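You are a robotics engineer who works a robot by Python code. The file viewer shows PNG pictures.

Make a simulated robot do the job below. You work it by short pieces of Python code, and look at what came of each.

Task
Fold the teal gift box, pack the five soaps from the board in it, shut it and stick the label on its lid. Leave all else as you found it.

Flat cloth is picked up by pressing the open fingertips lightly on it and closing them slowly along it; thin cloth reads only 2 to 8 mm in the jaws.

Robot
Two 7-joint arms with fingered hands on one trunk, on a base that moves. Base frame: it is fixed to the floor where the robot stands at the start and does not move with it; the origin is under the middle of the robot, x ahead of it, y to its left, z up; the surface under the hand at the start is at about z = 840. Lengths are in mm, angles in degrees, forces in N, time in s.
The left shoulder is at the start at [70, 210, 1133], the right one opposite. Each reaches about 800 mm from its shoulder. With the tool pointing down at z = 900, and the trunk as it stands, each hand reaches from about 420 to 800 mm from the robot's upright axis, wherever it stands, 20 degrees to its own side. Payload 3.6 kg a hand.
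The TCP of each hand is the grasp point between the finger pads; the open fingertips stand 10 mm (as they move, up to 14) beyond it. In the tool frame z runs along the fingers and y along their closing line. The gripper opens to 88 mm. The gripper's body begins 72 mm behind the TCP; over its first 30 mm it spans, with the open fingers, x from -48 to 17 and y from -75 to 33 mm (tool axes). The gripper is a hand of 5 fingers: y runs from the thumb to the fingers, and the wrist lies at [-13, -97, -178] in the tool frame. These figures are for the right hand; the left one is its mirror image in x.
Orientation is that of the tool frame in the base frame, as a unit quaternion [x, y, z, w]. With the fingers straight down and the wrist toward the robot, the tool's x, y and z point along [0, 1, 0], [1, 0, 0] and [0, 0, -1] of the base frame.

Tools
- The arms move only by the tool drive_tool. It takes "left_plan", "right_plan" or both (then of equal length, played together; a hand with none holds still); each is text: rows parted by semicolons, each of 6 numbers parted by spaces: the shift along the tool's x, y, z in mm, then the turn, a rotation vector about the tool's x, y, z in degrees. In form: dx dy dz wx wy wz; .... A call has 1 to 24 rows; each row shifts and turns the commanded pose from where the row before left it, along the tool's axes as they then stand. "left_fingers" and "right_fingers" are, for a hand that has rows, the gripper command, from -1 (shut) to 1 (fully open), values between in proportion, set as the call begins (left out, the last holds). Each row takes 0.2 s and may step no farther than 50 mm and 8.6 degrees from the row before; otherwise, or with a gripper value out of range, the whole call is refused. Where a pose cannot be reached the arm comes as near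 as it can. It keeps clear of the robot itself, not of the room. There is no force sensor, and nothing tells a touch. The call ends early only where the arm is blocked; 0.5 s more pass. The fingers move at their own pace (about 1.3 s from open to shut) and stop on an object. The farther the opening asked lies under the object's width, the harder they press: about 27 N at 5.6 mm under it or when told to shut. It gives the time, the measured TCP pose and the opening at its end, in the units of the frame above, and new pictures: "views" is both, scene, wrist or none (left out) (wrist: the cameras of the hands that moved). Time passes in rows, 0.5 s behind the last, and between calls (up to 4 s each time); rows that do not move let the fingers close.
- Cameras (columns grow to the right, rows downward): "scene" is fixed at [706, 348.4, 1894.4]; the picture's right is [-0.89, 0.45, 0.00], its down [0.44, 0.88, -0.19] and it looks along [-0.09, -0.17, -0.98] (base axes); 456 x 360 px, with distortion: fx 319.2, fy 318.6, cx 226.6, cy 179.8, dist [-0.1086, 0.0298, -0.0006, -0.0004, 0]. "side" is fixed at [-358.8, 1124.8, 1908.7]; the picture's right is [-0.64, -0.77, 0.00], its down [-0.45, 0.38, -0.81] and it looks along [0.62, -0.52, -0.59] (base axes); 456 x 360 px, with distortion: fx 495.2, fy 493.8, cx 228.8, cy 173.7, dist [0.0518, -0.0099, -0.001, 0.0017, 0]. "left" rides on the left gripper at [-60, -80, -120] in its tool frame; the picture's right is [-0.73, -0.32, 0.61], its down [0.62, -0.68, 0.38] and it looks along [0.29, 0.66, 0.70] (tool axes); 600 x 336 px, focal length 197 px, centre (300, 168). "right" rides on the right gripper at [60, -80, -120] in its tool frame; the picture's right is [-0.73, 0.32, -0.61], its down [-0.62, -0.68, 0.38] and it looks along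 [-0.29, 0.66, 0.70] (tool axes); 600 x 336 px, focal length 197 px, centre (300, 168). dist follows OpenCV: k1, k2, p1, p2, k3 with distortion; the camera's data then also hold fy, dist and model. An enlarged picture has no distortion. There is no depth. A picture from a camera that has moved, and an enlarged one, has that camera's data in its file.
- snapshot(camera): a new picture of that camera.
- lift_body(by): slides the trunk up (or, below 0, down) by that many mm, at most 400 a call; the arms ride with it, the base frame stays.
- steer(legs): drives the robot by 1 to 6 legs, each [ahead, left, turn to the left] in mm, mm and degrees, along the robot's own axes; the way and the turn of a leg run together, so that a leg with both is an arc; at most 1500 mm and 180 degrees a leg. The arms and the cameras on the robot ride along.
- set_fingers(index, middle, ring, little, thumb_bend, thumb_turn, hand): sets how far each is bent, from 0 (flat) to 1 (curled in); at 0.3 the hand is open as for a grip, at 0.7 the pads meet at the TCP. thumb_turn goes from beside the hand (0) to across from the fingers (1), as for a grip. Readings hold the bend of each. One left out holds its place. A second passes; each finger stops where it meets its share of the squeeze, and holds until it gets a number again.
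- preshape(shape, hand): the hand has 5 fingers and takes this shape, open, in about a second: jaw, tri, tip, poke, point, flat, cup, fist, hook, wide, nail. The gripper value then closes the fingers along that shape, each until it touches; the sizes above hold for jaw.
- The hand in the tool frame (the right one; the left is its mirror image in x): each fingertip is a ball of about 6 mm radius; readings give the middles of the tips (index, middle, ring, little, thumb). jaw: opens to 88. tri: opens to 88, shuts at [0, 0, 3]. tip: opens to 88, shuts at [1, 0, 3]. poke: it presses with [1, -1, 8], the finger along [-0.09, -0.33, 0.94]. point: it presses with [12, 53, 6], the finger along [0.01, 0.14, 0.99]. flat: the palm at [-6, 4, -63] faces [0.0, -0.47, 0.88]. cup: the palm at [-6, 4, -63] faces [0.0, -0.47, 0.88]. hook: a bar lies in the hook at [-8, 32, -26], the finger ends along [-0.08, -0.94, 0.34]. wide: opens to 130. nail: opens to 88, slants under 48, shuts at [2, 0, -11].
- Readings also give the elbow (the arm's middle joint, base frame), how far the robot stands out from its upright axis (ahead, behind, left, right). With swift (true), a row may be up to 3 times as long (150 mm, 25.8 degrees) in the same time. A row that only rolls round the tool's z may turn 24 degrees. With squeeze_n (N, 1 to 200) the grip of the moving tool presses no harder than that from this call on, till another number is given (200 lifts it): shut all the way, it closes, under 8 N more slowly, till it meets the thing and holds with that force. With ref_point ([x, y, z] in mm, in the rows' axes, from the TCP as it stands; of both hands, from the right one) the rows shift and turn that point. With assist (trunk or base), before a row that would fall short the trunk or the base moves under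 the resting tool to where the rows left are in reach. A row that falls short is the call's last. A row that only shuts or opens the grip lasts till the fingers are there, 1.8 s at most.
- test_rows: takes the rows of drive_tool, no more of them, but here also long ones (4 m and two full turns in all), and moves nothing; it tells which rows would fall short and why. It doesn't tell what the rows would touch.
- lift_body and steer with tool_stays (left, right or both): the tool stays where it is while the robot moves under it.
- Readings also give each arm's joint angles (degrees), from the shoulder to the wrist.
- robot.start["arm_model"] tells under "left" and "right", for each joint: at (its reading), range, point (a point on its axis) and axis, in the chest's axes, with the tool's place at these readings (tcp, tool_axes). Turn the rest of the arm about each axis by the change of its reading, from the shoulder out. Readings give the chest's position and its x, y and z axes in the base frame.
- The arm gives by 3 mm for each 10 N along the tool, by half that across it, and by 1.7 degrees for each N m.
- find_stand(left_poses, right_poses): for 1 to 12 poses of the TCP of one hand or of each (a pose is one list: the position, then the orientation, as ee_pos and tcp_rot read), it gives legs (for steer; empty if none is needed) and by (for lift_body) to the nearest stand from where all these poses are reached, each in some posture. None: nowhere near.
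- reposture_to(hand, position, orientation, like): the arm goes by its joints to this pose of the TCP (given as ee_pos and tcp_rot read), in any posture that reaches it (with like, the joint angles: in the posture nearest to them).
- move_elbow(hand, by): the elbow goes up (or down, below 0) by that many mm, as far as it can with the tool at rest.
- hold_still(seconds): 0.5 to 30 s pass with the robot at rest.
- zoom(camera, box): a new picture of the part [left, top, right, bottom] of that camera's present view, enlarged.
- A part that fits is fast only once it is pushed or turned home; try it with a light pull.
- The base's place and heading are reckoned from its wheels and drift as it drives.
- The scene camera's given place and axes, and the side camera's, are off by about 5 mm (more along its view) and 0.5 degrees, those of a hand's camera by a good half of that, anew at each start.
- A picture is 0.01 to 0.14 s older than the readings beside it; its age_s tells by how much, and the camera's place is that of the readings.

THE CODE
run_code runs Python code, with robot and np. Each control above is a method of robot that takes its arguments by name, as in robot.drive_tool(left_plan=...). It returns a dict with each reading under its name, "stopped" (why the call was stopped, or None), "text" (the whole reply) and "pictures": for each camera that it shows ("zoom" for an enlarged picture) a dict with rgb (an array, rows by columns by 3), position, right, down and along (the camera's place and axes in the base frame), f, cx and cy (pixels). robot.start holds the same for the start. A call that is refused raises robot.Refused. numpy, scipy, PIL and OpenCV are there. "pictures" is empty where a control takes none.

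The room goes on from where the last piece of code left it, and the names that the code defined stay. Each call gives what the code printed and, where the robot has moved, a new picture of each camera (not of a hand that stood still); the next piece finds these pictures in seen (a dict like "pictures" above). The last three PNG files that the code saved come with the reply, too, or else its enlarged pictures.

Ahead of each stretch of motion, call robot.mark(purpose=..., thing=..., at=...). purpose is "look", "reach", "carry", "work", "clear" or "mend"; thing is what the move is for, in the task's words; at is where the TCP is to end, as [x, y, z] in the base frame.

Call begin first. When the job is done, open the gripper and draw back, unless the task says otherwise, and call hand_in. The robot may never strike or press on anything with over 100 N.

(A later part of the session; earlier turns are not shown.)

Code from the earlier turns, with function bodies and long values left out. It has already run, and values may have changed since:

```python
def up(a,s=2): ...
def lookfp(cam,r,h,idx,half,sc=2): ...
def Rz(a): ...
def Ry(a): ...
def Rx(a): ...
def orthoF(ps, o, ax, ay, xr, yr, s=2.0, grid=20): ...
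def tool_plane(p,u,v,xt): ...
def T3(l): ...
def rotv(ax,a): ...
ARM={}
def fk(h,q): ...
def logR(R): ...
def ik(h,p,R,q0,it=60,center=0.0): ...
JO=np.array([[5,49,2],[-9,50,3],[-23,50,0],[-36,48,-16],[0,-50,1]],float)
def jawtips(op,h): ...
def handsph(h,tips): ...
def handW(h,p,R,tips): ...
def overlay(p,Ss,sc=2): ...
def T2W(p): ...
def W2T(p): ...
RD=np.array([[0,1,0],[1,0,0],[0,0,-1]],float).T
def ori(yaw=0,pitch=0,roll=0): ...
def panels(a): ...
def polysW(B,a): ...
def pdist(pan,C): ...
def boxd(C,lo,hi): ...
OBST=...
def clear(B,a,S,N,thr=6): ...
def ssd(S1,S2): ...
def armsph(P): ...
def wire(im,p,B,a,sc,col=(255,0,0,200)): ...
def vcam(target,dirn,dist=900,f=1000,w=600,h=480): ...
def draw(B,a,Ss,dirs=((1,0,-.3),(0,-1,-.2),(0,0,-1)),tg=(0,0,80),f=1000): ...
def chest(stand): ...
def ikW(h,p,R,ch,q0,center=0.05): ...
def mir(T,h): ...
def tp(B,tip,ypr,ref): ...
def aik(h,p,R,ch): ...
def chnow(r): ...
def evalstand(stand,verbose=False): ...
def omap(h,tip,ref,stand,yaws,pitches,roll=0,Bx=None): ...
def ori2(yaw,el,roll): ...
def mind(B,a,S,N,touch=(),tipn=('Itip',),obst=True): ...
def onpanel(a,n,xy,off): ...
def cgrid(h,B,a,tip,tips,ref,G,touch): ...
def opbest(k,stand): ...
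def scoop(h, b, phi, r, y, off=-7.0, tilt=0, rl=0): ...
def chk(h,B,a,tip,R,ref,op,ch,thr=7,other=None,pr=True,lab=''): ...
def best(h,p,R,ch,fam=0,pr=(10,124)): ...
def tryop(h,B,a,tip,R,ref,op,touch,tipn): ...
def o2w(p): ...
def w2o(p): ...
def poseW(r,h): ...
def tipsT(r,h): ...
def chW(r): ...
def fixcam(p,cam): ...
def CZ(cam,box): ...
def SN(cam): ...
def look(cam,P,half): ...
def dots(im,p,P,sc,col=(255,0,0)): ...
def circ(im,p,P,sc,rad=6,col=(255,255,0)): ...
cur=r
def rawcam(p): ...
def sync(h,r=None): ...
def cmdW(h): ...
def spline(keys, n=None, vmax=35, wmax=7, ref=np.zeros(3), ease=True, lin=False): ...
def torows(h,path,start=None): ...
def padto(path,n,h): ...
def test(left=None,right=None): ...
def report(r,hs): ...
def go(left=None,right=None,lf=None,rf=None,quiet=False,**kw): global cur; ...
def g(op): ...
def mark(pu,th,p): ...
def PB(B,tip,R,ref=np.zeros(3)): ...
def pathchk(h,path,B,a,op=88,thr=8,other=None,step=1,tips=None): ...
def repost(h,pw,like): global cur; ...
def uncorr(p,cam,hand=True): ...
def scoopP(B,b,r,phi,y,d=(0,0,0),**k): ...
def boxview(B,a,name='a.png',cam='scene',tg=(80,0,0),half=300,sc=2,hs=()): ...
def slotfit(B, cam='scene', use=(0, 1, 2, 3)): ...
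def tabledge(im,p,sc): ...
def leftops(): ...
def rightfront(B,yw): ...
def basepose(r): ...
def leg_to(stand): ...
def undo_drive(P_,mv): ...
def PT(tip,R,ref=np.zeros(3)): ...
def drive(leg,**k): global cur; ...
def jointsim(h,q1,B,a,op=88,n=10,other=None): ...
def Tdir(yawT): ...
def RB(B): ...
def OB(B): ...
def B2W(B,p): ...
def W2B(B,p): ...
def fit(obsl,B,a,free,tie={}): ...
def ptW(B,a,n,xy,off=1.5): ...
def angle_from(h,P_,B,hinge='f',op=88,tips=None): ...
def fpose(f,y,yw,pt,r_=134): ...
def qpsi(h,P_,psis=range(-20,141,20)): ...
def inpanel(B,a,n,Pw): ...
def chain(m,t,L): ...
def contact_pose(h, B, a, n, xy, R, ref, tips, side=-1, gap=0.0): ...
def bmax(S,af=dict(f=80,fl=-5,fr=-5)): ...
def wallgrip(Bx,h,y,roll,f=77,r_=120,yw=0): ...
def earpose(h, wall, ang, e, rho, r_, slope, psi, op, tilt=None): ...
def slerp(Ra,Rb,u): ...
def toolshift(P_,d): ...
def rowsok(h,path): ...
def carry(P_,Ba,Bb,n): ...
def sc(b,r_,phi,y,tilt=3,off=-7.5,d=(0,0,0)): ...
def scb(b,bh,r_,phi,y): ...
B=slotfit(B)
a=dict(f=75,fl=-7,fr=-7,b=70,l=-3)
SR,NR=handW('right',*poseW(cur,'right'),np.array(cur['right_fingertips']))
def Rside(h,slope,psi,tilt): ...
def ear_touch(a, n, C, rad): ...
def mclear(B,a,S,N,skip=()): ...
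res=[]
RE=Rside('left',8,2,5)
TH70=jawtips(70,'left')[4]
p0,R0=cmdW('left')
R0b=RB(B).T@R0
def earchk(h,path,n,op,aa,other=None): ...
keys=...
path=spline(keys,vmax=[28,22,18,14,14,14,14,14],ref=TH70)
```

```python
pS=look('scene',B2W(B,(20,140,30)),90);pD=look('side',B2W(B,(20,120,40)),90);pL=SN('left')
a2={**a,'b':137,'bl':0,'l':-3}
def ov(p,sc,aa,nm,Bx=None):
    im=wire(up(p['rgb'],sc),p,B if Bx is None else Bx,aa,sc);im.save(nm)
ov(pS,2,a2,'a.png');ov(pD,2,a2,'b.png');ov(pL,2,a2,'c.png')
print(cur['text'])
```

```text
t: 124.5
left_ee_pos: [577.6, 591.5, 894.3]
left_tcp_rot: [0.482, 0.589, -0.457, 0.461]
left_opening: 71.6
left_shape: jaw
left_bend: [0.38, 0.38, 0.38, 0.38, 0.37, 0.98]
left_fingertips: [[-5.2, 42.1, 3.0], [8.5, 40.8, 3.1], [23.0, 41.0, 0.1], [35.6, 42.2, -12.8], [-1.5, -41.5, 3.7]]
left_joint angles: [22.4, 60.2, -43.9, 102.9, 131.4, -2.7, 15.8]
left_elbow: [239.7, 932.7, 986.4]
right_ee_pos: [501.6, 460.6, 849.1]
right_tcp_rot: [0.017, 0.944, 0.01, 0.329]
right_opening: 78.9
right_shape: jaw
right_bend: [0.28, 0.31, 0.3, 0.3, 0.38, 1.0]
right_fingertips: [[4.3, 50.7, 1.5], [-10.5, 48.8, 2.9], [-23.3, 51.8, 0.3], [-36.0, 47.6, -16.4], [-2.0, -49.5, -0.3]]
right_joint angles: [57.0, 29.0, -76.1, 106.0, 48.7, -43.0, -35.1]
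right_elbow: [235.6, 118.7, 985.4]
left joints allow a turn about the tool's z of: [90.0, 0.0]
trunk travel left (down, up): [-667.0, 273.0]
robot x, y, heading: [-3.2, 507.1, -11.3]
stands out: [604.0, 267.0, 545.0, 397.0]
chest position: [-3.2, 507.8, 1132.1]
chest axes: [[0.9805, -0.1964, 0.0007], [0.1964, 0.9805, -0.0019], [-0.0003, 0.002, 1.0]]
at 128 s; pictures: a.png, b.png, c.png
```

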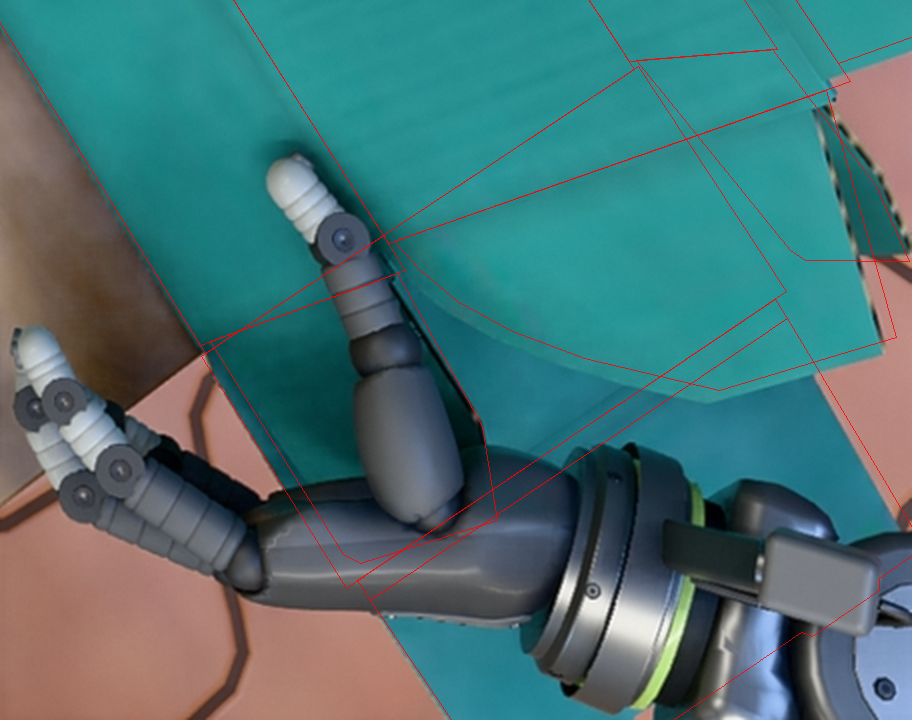

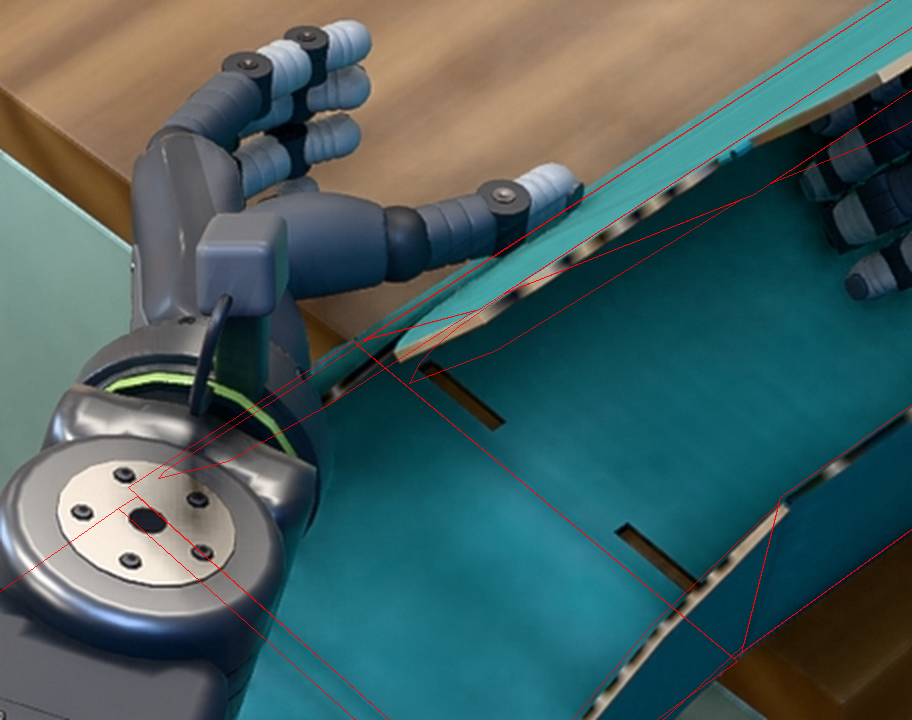

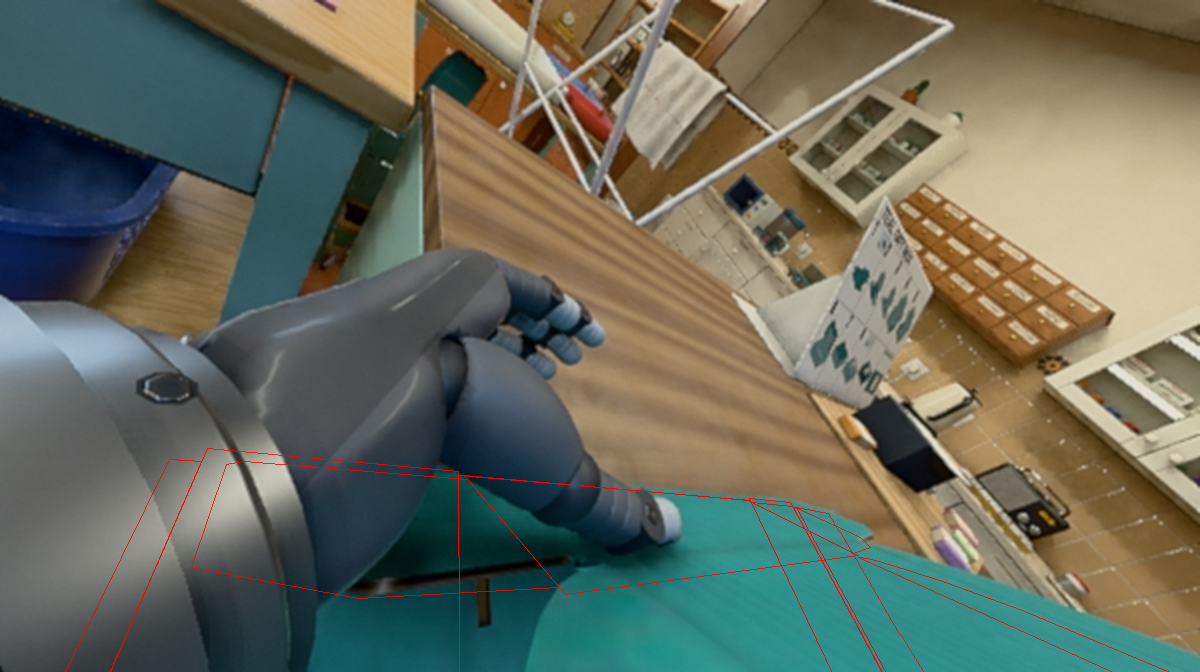

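```python
p0,R0=cmdW('left')
keys=[(p0,R0)]+[PB(B,t,RE,TH70) for t in [(41,118,57),(58,148,55),(85,159,50),(106,158,47)]]
path=spline(keys,vmax=20,ref=TH70)
r=test(left=path)
mark('mend','back wall of the gift box',path[-1][0])
go(left=path)
print(W2B(B,tipsT(cur,'left')))
B=slotfit(B)
boxview(B,a,'a.png','scene',(40,60,30),200)
boxview(B,a,'b.png','side',(40,90,60),170)
```

```text
every row is in reach
left fingertips at the last pose, as now bent (base frame): [[681.0, 680.0, 885.0], [679.0, 682.0, 872.0], [677.0, 687.0, 858.0], [675.0, 701.0, 847.0], [601.0, 671.0, 888.0]]
left T [252.2  44.9  42.7] err(T) [ 1.8 -1.  -0.9] rot [-0. -0.  0.] open 68.8 bend [0.38, 0.38, 0.38, 0.38, 0.39, 0.99] q [ 19.  51. -23.  81. 134. -28.   6.]
[[191.3 157.8  43.7]
 [188.7 159.5  30.3]
 [187.5 164.5  16.4]
 [187.3 179.    5.7]
 [107.7 157.3  45.9]]
fit [  94.8 -107.5   -3.1] {} res [0.1 0.2 0.2 0.2]
at 136 s; pictures: scene, left, side, a.png, b.png
```

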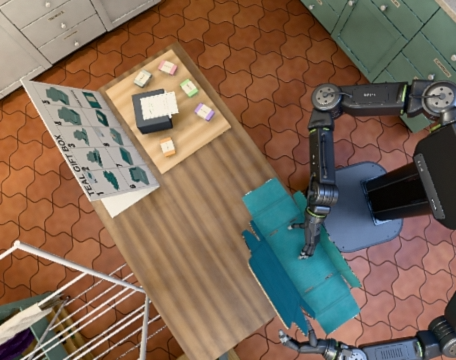

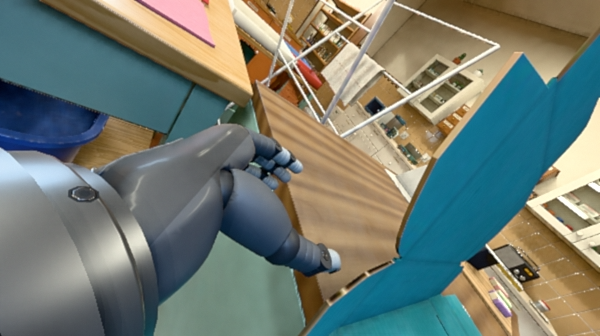

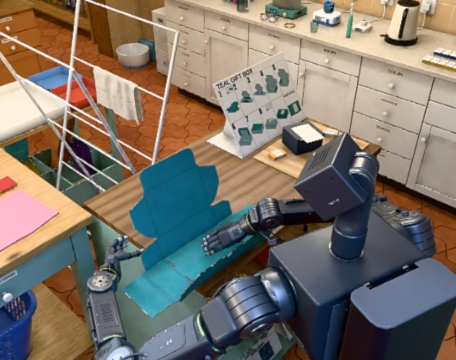

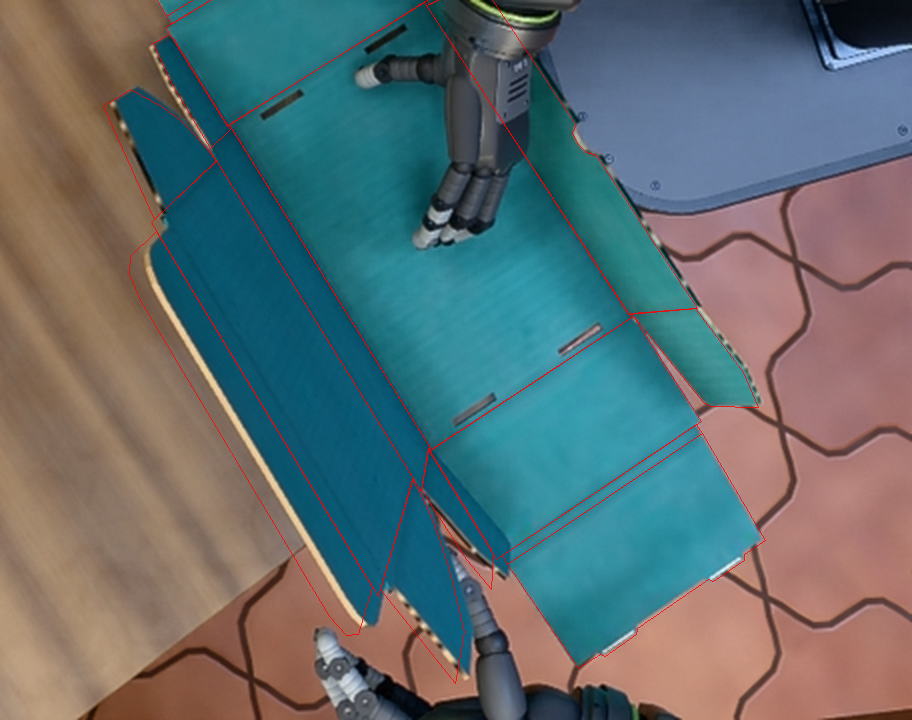

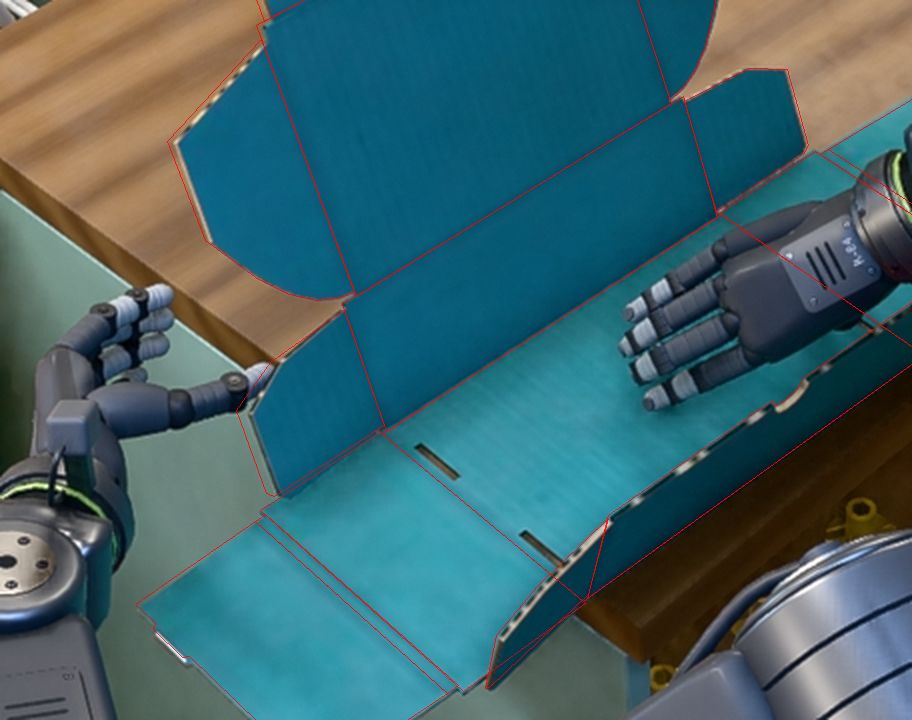

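```python
a={**a,'b':71.5,'bl':8,'sl':-3}
pr,Rr=poseW(cur,'right');pc,Rc=cmdW('right');print(W2B(B,pr),W2B(B,pc))
tr=np.array(cur['right_fingertips'])
def wall_stop(S,n,aa,lo=60):
    C=W2B(B,S[:,:3])
    for b in np.arange(lo,150,.5):
        d=pdist(panels({**aa,n:b})[n],C)-S[:,3]
        if d.min()<0:return b,d.argmin(),C[d.argmin()].round()
for dx in (44,48,52,56):
    S,N=handW('right',pr+RB(B)@[dx,0,0],Rr,tr);b,i,c=wall_stop(S,'b',a);print(dx,b,N[i],c)
print(wall_stop(handW('right',pr,Rr,tr)[0],'f',a))
for roll in (-38,-30,-24,-18):
  for yaw in (85,75,65):
    R=ori(yaw,1.4,roll);T=JO@R.T;print(roll,yaw,(T-T[0]).round().tolist())
```

```text
[ -8.1 -44.6   8.6] [ -5.  -45.    3.8]
44 99.5 Ltip [59. -0. 45.]
48 94.5 Ltip [63. -0. 45.]
52 85.5 Rtip [68.  4. 24.]
56 75.0 Rtip [72.  4. 24.]
(np.float64(79.5), np.int64(14), array([-73., -65.,  84.]))
-38 85 [[0.0, 0.0, 0.0], [12.0, -0.0, 8.0], [21.0, -1.0, 19.0], [21.0, -4.0, 39.0], [-5.0, -99.0, 1.0]]
-38 75 [[0.0, 0.0, 0.0], [11.0, -2.0, 8.0], [20.0, -5.0, 19.0], [20.0, -7.0, 39.0], [-22.0, -97.0, 1.0]]
-38 65 [[0.0, 0.0, 0.0], [11.0, -4.0, 8.0], [19.0, -8.0, 19.0], [18.0, -11.0, 39.0], [-39.0, -91.0, 1.0]]
-30 85 [[0.0, 0.0, 0.0], [13.0, -0.0, 6.0], [23.0, -1.0, 16.0], [26.0, -4.0, 36.0], [-5.0, -99.0, 1.0]]
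-30 75 [[0.0, 0.0, 0.0], [12.0, -2.0, 6.0], [23.0, -5.0, 16.0], [25.0, -9.0, 36.0], [-22.0, -97.0, 1.0]]
-30 65 [[0.0, 0.0, 0.0], [12.0, -5.0, 6.0], [21.0, -9.0, 16.0], [23.0, -13.0, 36.0], [-38.0, -91.0, 1.0]]
-24 85 [[0.0, 0.0, 0.0], [13.0, -0.0, 5.0], [25.0, -1.0, 13.0], [30.0, -4.0, 33.0], [-4.0, -99.0, 1.0]]
-24 75 [[0.0, 0.0, 0.0], [13.0, -3.0, 5.0], [24.0, -6.0, 13.0], [29.0, -10.0, 33.0], [-22.0, -97.0, 1.0]]
-24 65 [[0.0, 0.0, 0.0], [12.0, -5.0, 5.0], [23.0, -10.0, 13.0], [27.0, -14.0, 33.0], [-38.0, -92.0, 1.0]]
-18 85 [[0.0, 0.0, 0.0], [14.0, -0.0, 3.0], [26.0, -2.0, 11.0], [33.0, -5.0, 30.0], [-4.0, -99.0, 0.0]]
-18 75 [[0.0, 0.0, 0.0], [13.0, -3.0, 3.0], [25.0, -6.0, 11.0], [32.0, -10.0, 30.0], [-21.0, -97.0, 0.0]]
-18 65 [[0.0, 0.0, 0.0], [13.0, -5.0, 3.0], [24.0, -10.0, 11.0], [30.0, -16.0, 30.0], [-38.0, -92.0, 0.0]]
at 136 s; pictures: none, as the robot has not moved
```

```python
print('cmd tips',W2B(B,pc+JO@Rc.T)[[0,4]], 'R',(RB(B).T@Rc).round(2), ori(85,1.4,-38).round(2))
HR2=ori(85,1.4,-22);iR=JO[0]
i0=W2B(B,pc+Rc@iR)
keys=[(pc,Rc),PB(B,i0+[-3,0,17],ori(85,1.4,-37),iR),PB(B,(22,7,21),ori(85,1.4,-29),iR),PB(B,(41,7,15),HR2,iR),PB(B,(43,7,i0[2]+1),HR2,iR)]
pR=spline(keys,vmax=[9,16,14,7],ref=iR)
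pathchk('right',pR,B,a)
S,N=handW('right',*PB(B,(42,7,7),HR2,iR),JO);print(wall_stop(S,'b',a));SR=S
TH60=jawtips(60,'left')[4]
def arc(b,es,rho=45,r_=47,n='bl',off=-8.):
    s=1 if n[1]=='l' else -1;sx=1 if n[0]=='b' else -1
    return [onpanel({n[0]:b,n:e},n,(sx*(74+r_),s*(111+rho)),off) for e in es]
print(np.round(arc(72,[8])),np.round(arc(82,[8,30,50,70,90,110,125,140,155,168])))
r=test(right=pR)
```

```text
cmd tips [[ -1.7   4.1   0.3]
 [-10.5 -94.6   1.8]] R [[-0.8  0.1  0.6]
 [ 0.1  1.  -0.1]
 [-0.6  0.  -0.8]] [[-0.8  0.1  0.6]
 [ 0.1  1.  -0. ]
 [-0.6  0.  -0.8]]
0 [ -6. -45.  12.] m 39 76.0 ['base:Itip -0', 'table:Itip 3'] 
1 [ -6. -45.  19.] m 39 76.0 ['base:Itip 7'] 
2 [ -0. -44.  23.] m 42 80.0 [] 
3 [ 19. -42.  24.] m 47 92.0 [] 
4 [ 36. -42.  21.] m 43 92.0 [] 
5 [ 41. -42.  15.] m 42 92.0 ['base:Ttip 3', 'b:Rtip 7', 'table:Ttip 6'] 
6 [ 42. -42.  10.] m 41 88.0 ['base:Ttip -2', 'b:Rtip 4', 'table:Ttip 1'] 
7 [ 43. -42.   4.] m 41 88.0 ['base:Ttip -8', 'b:Rtip 2', 'table:Ttip -5'] 
(np.float64(80.5), np.int64(53), array([73.,  2., 39.]))
[[ 90. 157.  46.]] [[ 82. 157.  48.]
 [ 65. 154.  50.]
 [ 51. 146.  52.]
 [ 41. 134.  54.]
 [ 36. 119.  54.]
 [ 36. 103.  54.]
 [ 39.  92.  54.]
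 [ 46.  82.  53.]
 [ 55.  74.  52.]
 [ 64.  69.  50.]]
every row is in reach
right fingertips at the last pose, as now bent (base frame): [[546.0, 517.0, 842.0], [561.0, 515.0, 846.0], [572.0, 517.0, 853.0], [578.0, 514.0, 873.0], [553.0, 417.0, 842.0]]
at 138 s; pictures: scene, side
```

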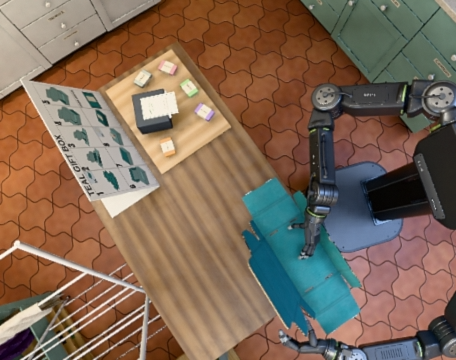

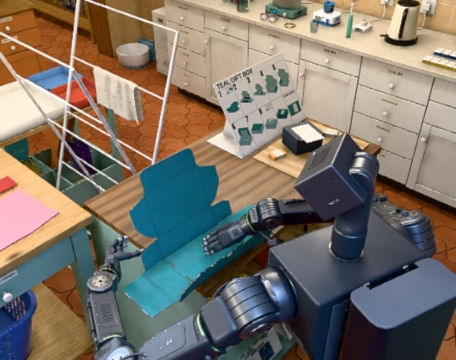

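```python
mark('reach','base and back wall of the gift box',pR[-1][0])
go(right=pR)
print(W2B(B,tipsT(cur,'right')))
p0,R0=cmdW('left')
keys=[(p0,R0)]+[PB(B,t,RE,TH60) for t in [(90,157,47),(65,154,50),(50,146,52),(40,134,54),(35,119,54),(35,103,54)]]
path=spline(keys,vmax=13,ref=TH60)
mark('work','back-left ear of the gift box',path[-1][0])
go(left=path,lf=g(60))
print(W2B(B,tipsT(cur,'left')))
boxview(B,{**a,'b':78,'bl':110},'a.png','scene',(40,80,30),140)
boxview(B,{**a,'b':78,'bl':110},'b.png','side',(40,80,50),130)
```

```text
right T [ 132.7 -151.5    8.7] err(T) [-2.3  0.5  4.8] rot [ 0.2 -0.3  0. ] open 85.8 bend [0.3, 0.31, 0.3, 0.3, 0.29, 0.98] q [ 66.  18. -75.  82.  80. -51. -54.]
[[ 41.7   8.7   6.6]
 [ 55.3   5.8  11.3]
 [ 66.3   7.7  18.6]
 [ 71.3   2.5  38.8]
 [ 37.5 -93.4   6.5]]
left T [173.5  -6.7  51.2] err(T) [ 2.  -1.   0.1] rot [-0.1  0.2  0. ] open 59.1 bend [0.43, 0.43, 0.43, 0.43, 0.43, 0.98] q [ 10.  59. -29. 104. 130.  -8.  14.]
[[108.9 101.8  52.9]
 [107.5 104.9  38.6]
 [108.2 110.3  24.8]
 [106.7 121.9  14. ]
 [ 36.1 101.1  55. ]]
at 143 s; pictures: scene, right, left, side, a.png, b.png
```

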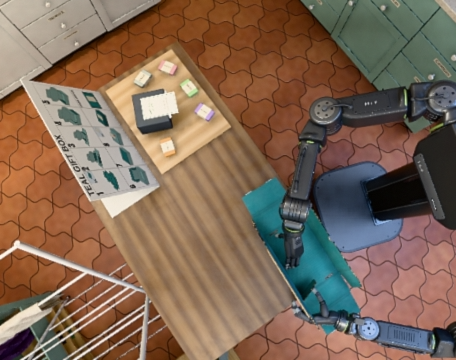

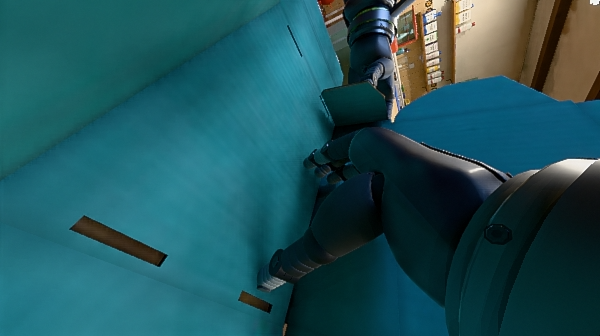

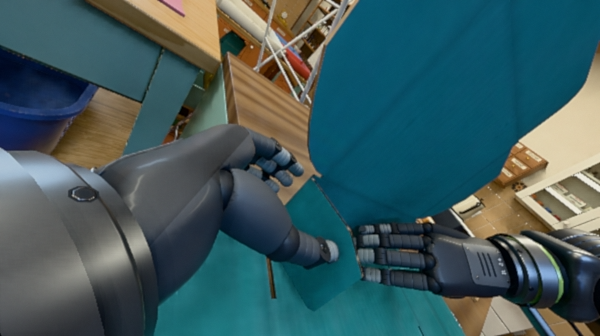

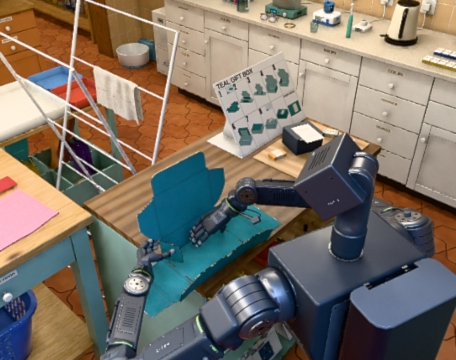

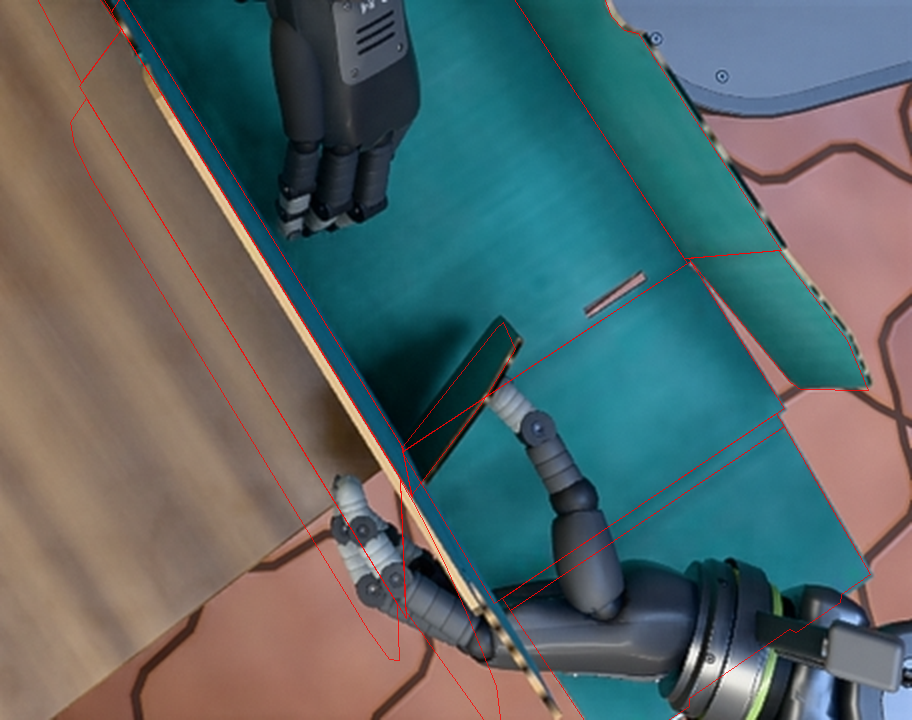

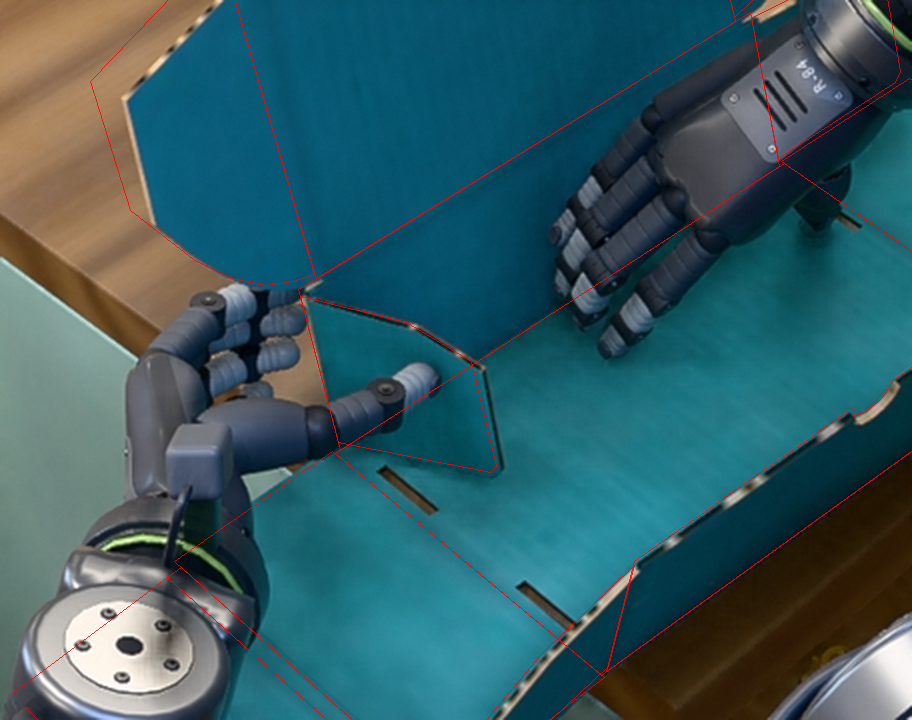

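```python
S,N=handW('left',*poseW(cur,'left'),np.array(cur['left_fingertips']))
for l in (-3,3,6,9,12):print(l,mclear(B,{**a,'b':80,'bl':110,'l':l},S,N)[:4])
a2={**a,'b':80,'bl':110,'l':7}
pD=look('side',B2W(B,(85,130,80)),70);pS=look('scene',B2W(B,(85,130,80)),70);pL=CZ('left',[220,90,420,202])
ov(pD,2,a2,'a.png');ov(pS,2,a2,'b.png');ov(pL,1.5,a2,'c.png')
```

```text
-3 [(-1.9, 'bl:Ttip'), (10.4, 'table:Ltip'), (10.6, 'sl:palm'), (11.7, 'pl:palm')]
3 [(-1.9, 'bl:Ttip'), (10.4, 'table:Ltip'), (10.6, 'sl:palm'), (11.7, 'pl:palm')]
6 [(-1.9, 'bl:Ttip'), (10.4, 'table:Ltip'), (10.6, 'sl:palm'), (11.7, 'pl:palm')]
9 [(-1.9, 'bl:Ttip'), (10.4, 'table:Ltip'), (10.6, 'sl:palm'), (11.7, 'pl:palm')]
12 [(-1.9, 'bl:Ttip'), (10.4, 'table:Ltip'), (10.6, 'sl:palm'), (11.7, 'pl:palm')]
at 143 s; pictures: a.png, b.png, c.png
```

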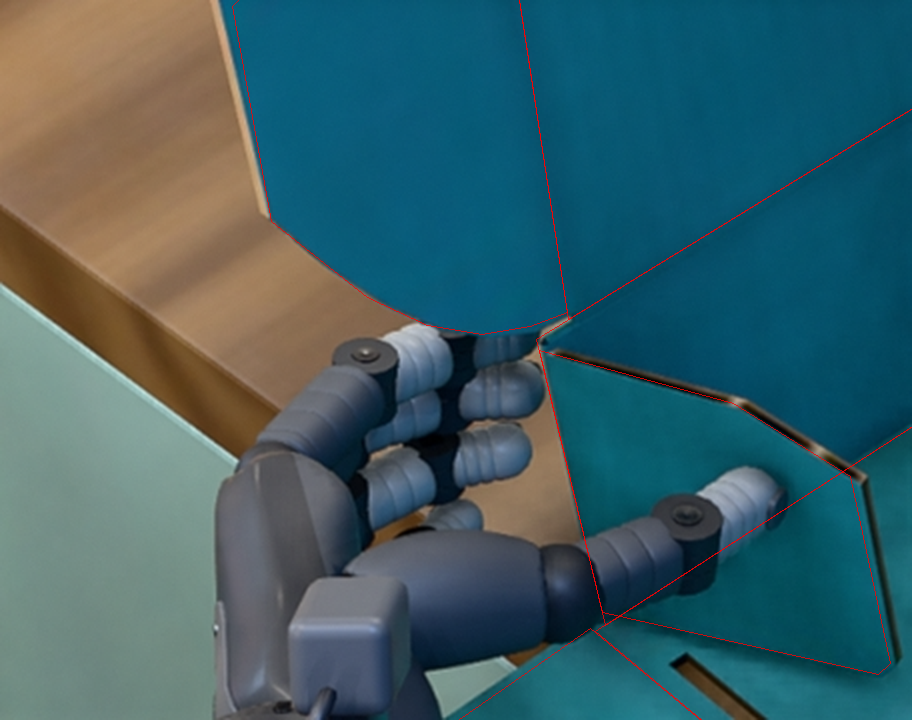

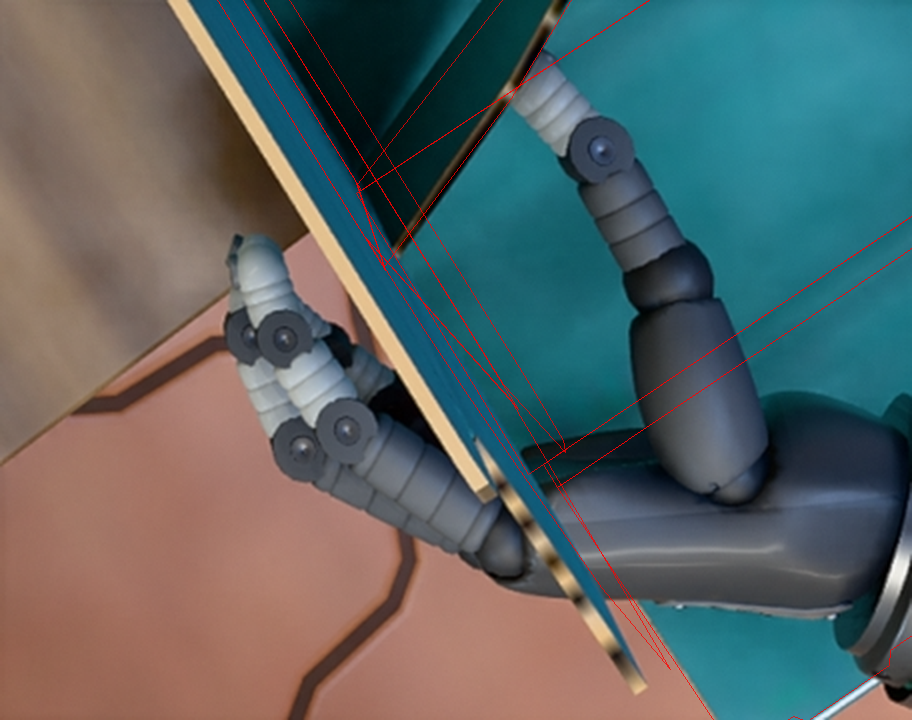

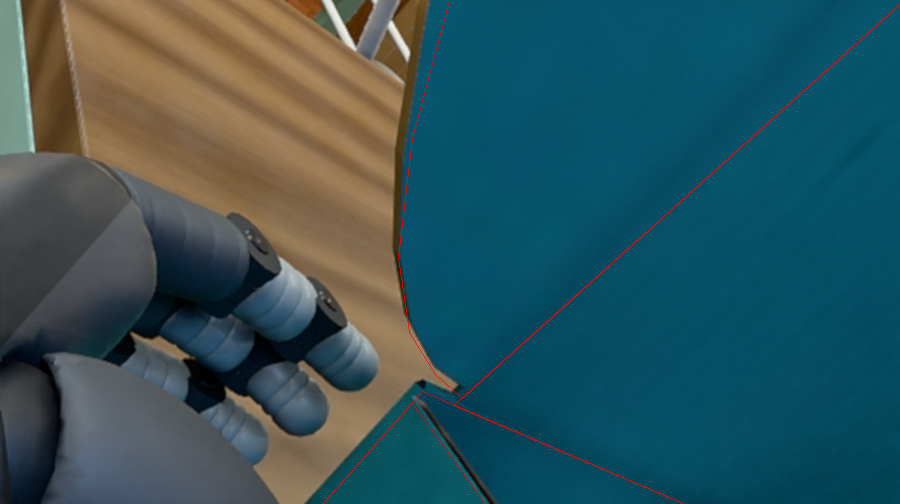

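```python
path=[PB(B,(74,85,51),RE),PB(B,(76,71,49),RE),PB(B,(76,69,48),RE),PB(B,(76,69,48),RE)]
print(W2B(B,cmdW('left')[0]))
go(left=path,lf=g(10))
print(W2B(B,tipsT(cur,'left')))
boxview(B,{**a,'b':82,'l':3,'bl':168},'a.png','scene',(60,80,40),80)
boxview(B,{**a,'b':82,'l':3,'bl':168},'b.png','side',(60,80,50),80)
```

```text
[ 71.1 105.9  51.1]
left T [176.7 -43.7  49. ] err(T) [ 2.3 -1.   1. ] rot [0.2 0.  0.1] open 15.3 bend [0.68, 0.67, 0.66, 0.67, 0.64, 1.0] q [ 22.  58. -44. 103. 127.  -1.  19.]
[[88.3 66.  53. ]
 [87.  67.8 37.6]
 [85.8 70.7 25.5]
 [85.8 82.6 14.1]
 [73.4 68.6 50.2]]
at 145 s; pictures: scene, right, left, side, a.png, b.png
```

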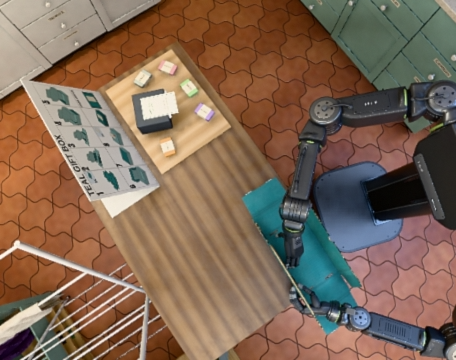

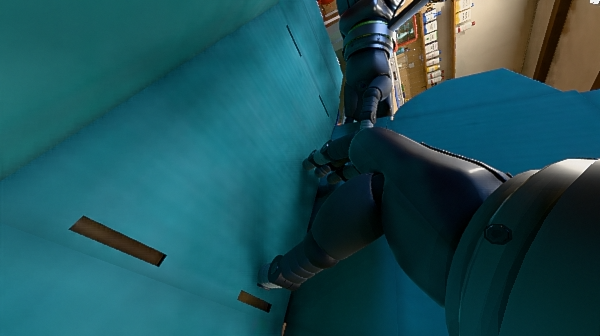

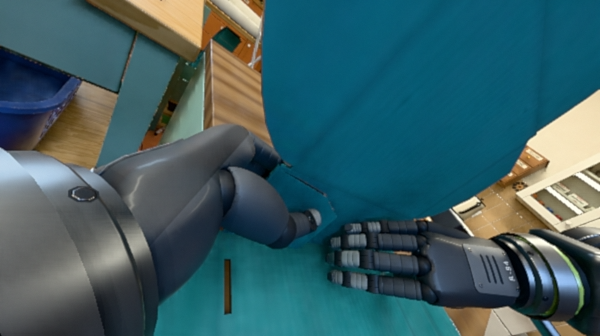

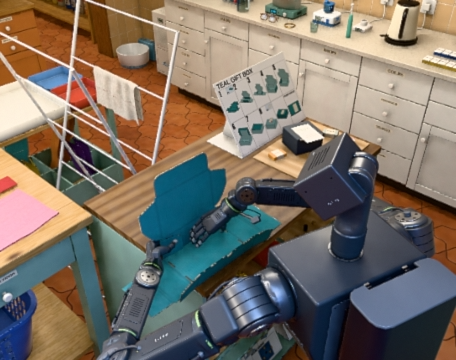

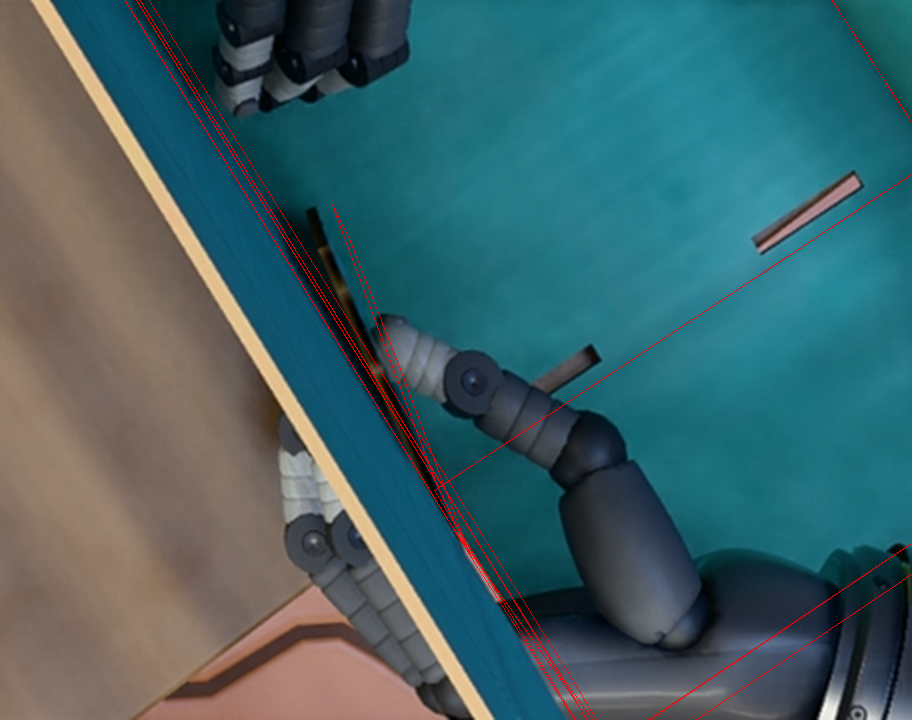

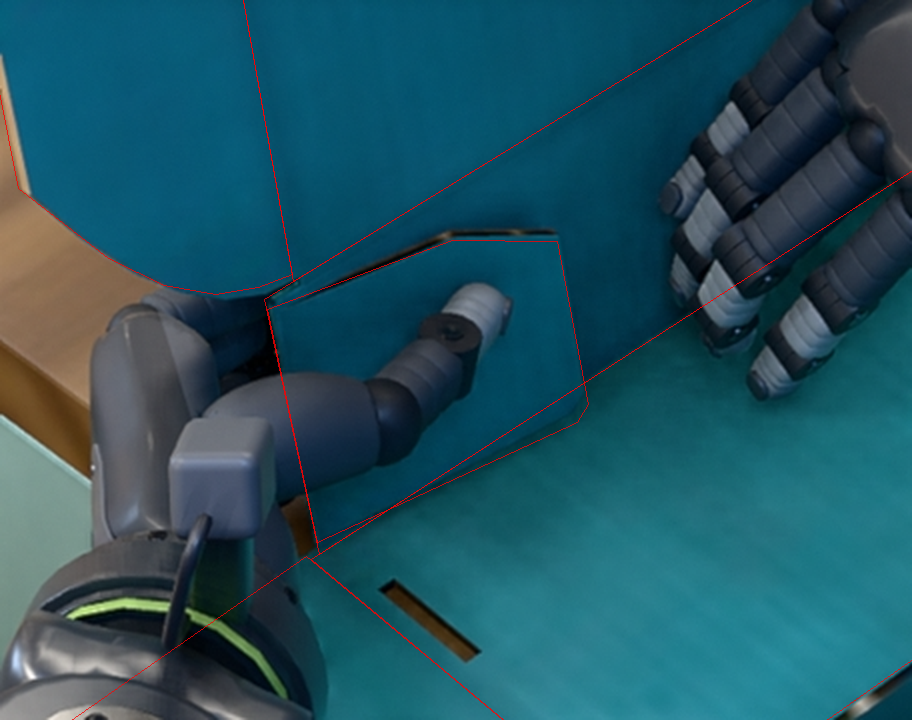

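```python
print(ARM['left']['lo'],ARM['left']['hi'])
a={**a,'b':71.5,'l':0,'bl':89}
ch=chW(cur)
S,N=handW('right',*PB(B,(2,6,7),ori(85,1.4,-38),iR),JO);print(wall_stop(S,'f',a));SR=S
for slope,psi in [(10,0),(20,0),(10,-15),(25,-15),(10,15),(35,0)]:
    print('--- front',slope,psi)
    R=Rside('left',slope,psi,-4)
    for f,e,op in [(75,-12,80),(84,30,70),(84,70,60),(84,110,60),(80,140,40),(82,170,12)]:
        tip=arc(f,[e],n='fl',r_=40,off=-7.5)[0];ref=jawtips(op,'left')[1]
        p,Rw=PB(B,tip,R,ref);S,N=handW('left',p,Rw,jawtips(op,'left'));m,q,el,ps=best('left',p,Rw,ch)
        print(e,tip.round(),round(m),q.round(),mclear(B,{**a,'f':f,'fl':e},S,N)[:3])
```

```text
[ -66.  -23. -147.    2. -164.  -81. -172.] [170. 147. 147. 144. 164.  81. 172.]
(np.float64(88.0), np.int64(14), array([-63., -66.,  87.]))
--- front 10 0
-12 [-100.  153.   36.] 11 [-33.  -7.  36. 133.  93. -69.   6.] [(-7.8, 'fl:Rmid'), (21.2, 'sl:Ltip'), (25.2, 'pl:Lmid')]
30 [-62. 154.  43.] 15 [-27.   2.  32. 129.  91. -63.  12.] [(-1.9, 'fl:Mmid'), (13.7, 'sl:Ltip'), (14.8, 'pl:Lmid')]
70 [-39. 133.  45.] 17 [-21.   2.  29. 127.  85. -63.  15.] [(-1.6, 'fl:Itip'), (15.0, 'sl:Ltip'), (17.3, 'il:palm')]
110 [-34. 103.  46.] 16 [-20.   1.  23. 128.  79. -59.  17.] [(-1.7, 'fl:Itip'), (13.9, 'sl:Ltip'), (15.9, 'base:Ltip')]
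140 [-47.  81.  47.] 15 [-21.   2.  18. 129.  76. -54.  20.] [(-0.5, 'fl:Itip'), (4.0, 'f:Tmid'), (14.1, 'base:Ltip')]
170 [-65.  68.  43.] 14 [-22.   3.  15. 130.  75. -51.  20.] [(-0.0, 'fl:Mtip'), (0.3, 'f:Tbase'), (10.2, 'base:Ltip')]
--- front 20 0
-12 [-100.  153.   36.] 5 [-31.  -8.  37. 139.  82. -72.   9.] [(-7.2, 'fl:Rmid'), (23.9, 'sl:Ltip'), (27.8, 'pl:Ltip')]
30 [-62. 154.  43.] 9 [-23.  -2.  35. 135.  78. -72.  15.] [(-2.2, 'fl:Mmid'), (18.1, 'sl:Ltip'), (19.0, 'pl:Ltip')]
70 [-39. 133.  45.] 12 [-18.  -0.  30. 132.  72. -69.  19.] [(-3.8, 'fl:Itip'), (19.2, 'sl:Ltip'), (26.2, 'pl:Lmid')]
110 [-34. 103.  46.] 11 [-19.   2.  22. 133.  67. -63.  23.] [(-4.0, 'fl:Itip'), (15.4, 'f:Tmid'), (18.2, 'sl:Ltip')]
140 [-47.  81.  47.] 10 [-20.   3.  17. 134.  63. -58.  27.] [(-2.1, 'fl:Itip'), (1.5, 'f:Tbase'), (18.0, 'base:Ltip')]
170 [-65.  68.  43.] 9 [-21.   4.  13. 135.  60. -55.  28.] [(-0.1, 'f:Tbase'), (-0.0, 'fl:Itip'), (13.7, 'base:Ltip')]
--- front 10 -15
-12 [-100.  153.   36.] 19 [-36.  20.  28. 125. 110. -62.   2.] [(-7.2, 'fl:Imid'), (15.5, 'sl:Lmid'), (18.7, 'pl:Lmid')]
30 [-62. 154.  43.] 24 [-31.  30.  23. 120. 114. -54.   3.] [(-5.0, 'fl:Mmid'), (14.0, 'sl:Ltip'), (15.5, 'pl:Lmid')]
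70 [-39. 133.  45.] 26 [-23.  32.  17. 118. 110. -52.   7.] [(-1.2, 'fl:Itip'), (15.3, 'sl:Ltip'), (19.0, 'il:palm')]
110 [-34. 103.  46.] 25 [-18.  24.  16. 119. 100. -56.  13.] [(-1.6, 'fl:Itip'), (14.2, 'sl:Ltip'), (16.0, 'base:Ltip')]
140 [-47.  81.  47.] 23 [-17.  21.  13. 121.  94. -55.  16.] [(-0.8, 'fl:Itip'), (0.5, 'f:Tmid'), (14.5, 'base:Ltip')]
170 [-65.  68.  43.] 22 [-15.  15.  13. 122.  89. -58.  17.] [(-9.4, 'f:Tbase'), (-9.4, 'fl:Tbase'), (10.5, 'base:Ltip')]
--- front 25 -15
-12 [-100.  153.   36.] 10 [-33.  16.  32. 134.  92. -68.  10.] [(-7.3, 'fl:Imid'), (20.7, 'sl:Ltip'), (23.9, 'pl:Ltip')]
30 [-62. 154.  43.] 15 [-26.  23.  29. 129.  91. -65.  14.] [(-5.3, 'fl:Mmid'), (20.9, 'sl:Ltip'), (21.6, 'pl:Ltip')]
70 [-39. 133.  45.] 18 [-21.  28.  22. 126.  88. -60.  18.] [(-4.1, 'fl:Itip'), (22.0, 'sl:Ltip'), (30.7, 'pl:Lmid')]
110 [-34. 103.  46.] 17 [-16.  23.  18. 127.  80. -62.  22.] [(-5.2, 'fl:Itip'), (17.5, 'f:Ttip'), (21.0, 'sl:Ltip')]
140 [-47.  81.  47.] 15 [-14.  20.  14. 129.  75. -62.  25.] [(-3.7, 'fl:Itip'), (-2.3, 'f:Tmid'), (20.6, 'base:Ltip')]
170 [-65.  68.  43.] 15 [-14.  17.  12. 129.  71. -63.  25.] [(-9.7, 'f:Tbase'), (-8.9, 'fl:Tbase'), (16.2, 'base:Ltip')]
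--- front 10 15
-12 [-100.  153.   36.] 5 [-41. -15.  28. 139.  87. -52.   3.] [(-6.9, 'fl:Mmid'), (26.2, 'sl:Ltip'), (31.5, 'pl:Ltip')]
30 [-62. 154.  43.] 8 [-32. -11.  29. 136.  80. -53.  12.] [(-1.0, 'fl:Itip'), (13.2, 'sl:Ltip'), (14.3, 'pl:Lmid')]
70 [-39. 133.  45.] 10 [-29.  -4.  22. 134.  73. -45.  20.] [(-1.9, 'fl:Itip'), (14.5, 'sl:Ltip'), (17.5, 'pl:Lprox')]
110 [-34. 103.  46.] 10 [-29.   1.  13. 134.  65. -36.  27.] [(-1.7, 'fl:Itip'), (13.4, 'sl:Ltip'), (15.2, 'base:Ltip')]
140 [-47.  81.  47.] 9 [-29.   4.   7. 135.  57. -31.  34.] [(-0.1, 'fl:Itip'), (6.2, 'f:Ttip'), (13.8, 'base:Ltip')]
170 [-65.  68.  43.] 9 [-30.   6.   4. 135.  54. -28.  37.] [(-1.8, 'fl:Ltip'), (-0.7, 'f:Ttip'), (9.9, 'base:Ltip')]
--- front 35 0
-12 [-100.  153.   36.] -4 [-27. -11.  37. 148.  64. -80.  12.] [(-7.6, 'fl:Rmid'), (29.0, 'sl:Rtip'), (30.9, 'f:Itip')]
30 [-62. 154.  43.] 1 [-20.  -2.  33. 143.  61. -79.  20.] [(-3.4, 'fl:Itip'), (25.6, 'sl:Ltip'), (25.8, 'pl:Ltip')]
70 [-39. 133.  45.] 4 [-17.   3.  26. 140.  55. -75.  26.] [(-6.9, 'fl:Itip'), (26.6, 'sl:Ltip'), (28.6, 'f:Ttip')]
110 [-34. 103.  46.] 4 [-16.   5.  18. 140.  49. -70.  31.] [(-7.1, 'fl:Itip'), (13.4, 'f:Tmid'), (25.6, 'sl:Ltip')]
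140 [-47.  81.  47.] 3 [-16.   7.  12. 141.  44. -68.  36.] [(-4.3, 'fl:Itip'), (1.6, 'f:Tbase'), (24.9, 'base:Ltip')]
170 [-65.  68.  43.] 3 [-17.   7.   9. 141.  40. -65.  38.] [(-0.7, 'fl:Itip'), (0.1, 'f:Tbase'), (20.2, 'base:Ltip')]
at 145 s; pictures: none, as the robot has not moved
```

```python
RF0=Rside('left',6,-6,-6);RF1=Rside('left',7,0,-5)
M60=jawtips(60,'left')[1]
p0,R0=cmdW('left')
def MT(t,R): return PB(B,t,R,M60)
keys=[(p0,R0),PB(B,(74,82,50),RE),PB(B,(71,112,52),RE),PB(B,(55,150,54),RE),PB(B,(-25,196,54),slerp(RE,RF0,.5)),MT((-92,203,48),RF0),MT((-118,192,43),RF0),MT((-117,160,41),RF0)]
pL=spline(keys,vmax=[7,16,26,38,38,20,18])
earchk('left',pL,'bl',[25,38,50]+[60]*30,{**a,'bl':88},SR)
pc,Rc=cmdW('right');HR=ori(85,1.4,-38);i0=W2B(B,pc+Rc@iR)
keys=[(pc,Rc),PB(B,i0+[-3,0,16],HR2,iR),PB(B,(20,6,22),ori(85,1.4,-30),iR),PB(B,(1,5,15),HR,iR),PB(B,(3,5,0.8),HR,iR)]
pR=[(pc,Rc)]*7+spline(keys,vmax=[9,16,14,7],ref=iR)
print(len(pL),len(pR))
r=test(left=pL,right=padto(pR,len(pL),'right'))
```

```text
0 [75. 73. 49.] ear 152 m 41 [(-4.5, 'b:Itip'), (0.6, 'bl:Ttip'), (5.7, 'l:Iprox')] 61
1 [74. 80. 50.] ear 152 m 41 [(0.4, 'b:Itip'), (4.0, 'bl:Iprox'), (7.5, 'table:Lmid')] 64
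2 [73. 91. 51.] ear 152 m 41 [(4.7, 'b:Itip'), (8.5, 'table:Ltip'), (9.4, 'bl:Imid')] 72
3 [ 71. 109.  52.] ear 152 m 41 [(7.5, 'b:Itip'), (7.9, 'bl:Itip'), (11.5, 'sl:palm')] 88
4 [ 64. 133.  53.] ear 152 m 40 [(14.3, 'il:palm'), (14.6, 'b:Itip'), (14.6, 'bl:Itip')] 111
5 [ 47. 159.  54.] ear 152 m 38 [(12.2, 'sl:Ltip'), (14.2, 'pl:Ltip'), (14.9, 'il:Lmid')] 133
6 [ 10. 184.  54.] ear 152 m 35 [(14.5, 'il:Ltip'), (16.5, 'pl:Ltip'), (19.5, 'sl:Ltip')] 159
7 [-32. 197.  54.] ear 152 m 31 [(16.8, 'il:Ltip'), (24.0, 'fl:Ttip'), (24.9, 'pl:Ltip')] 170
8 [-77. 203.  54.] ear 152 m 26 [(18.6, 'il:Ltip'), (21.2, 'fl:Ttip'), (29.2, 'pl:Ltip')] 178
9 [-117.  208.   54.] ear 152 m 23 [(18.7, 'fl:Mtip'), (20.6, 'il:Ltip'), (32.8, 'pl:Ltip')] 192
10 [-143.  207.   52.] ear 152 m 20 [(16.3, 'fl:Mtip'), (31.3, 'il:Lmid'), (41.4, 'pl:Ltip')] 202
11 [-154.  196.   48.] ear 152 m 19 [(15.7, 'fl:Mmid'), (38.1, 'il:Lmid'), (41.9, 'sl:Rmid')] 199
12 [-155.  182.   47.] ear 152 m 17 [(7.7, 'fl:Mmid'), (36.9, 'sl:Lmid'), (37.0, 'il:Lmid')] 187
13 [-153.  166.   46.] ear 152 m 16 [(1.4, 'fl:Mprox'), (31.0, 'sl:Lmid'), (34.3, 'il:Lmid')] 173
14 14
every row is in reach
left fingertips at the last pose, as now bent (base frame): [[348.0, 651.0, 892.0], [349.0, 652.0, 878.0], [351.0, 657.0, 865.0], [351.0, 668.0, 853.0], [326.0, 653.0, 885.0]]
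right fingertips at the last pose, as now bent (base frame): [[507.0, 507.0, 839.0], [519.0, 510.0, 849.0], [528.0, 511.0, 859.0], [528.0, 508.0, 880.0], [510.0, 411.0, 842.0]]
at 147 s; pictures: scene, side
```

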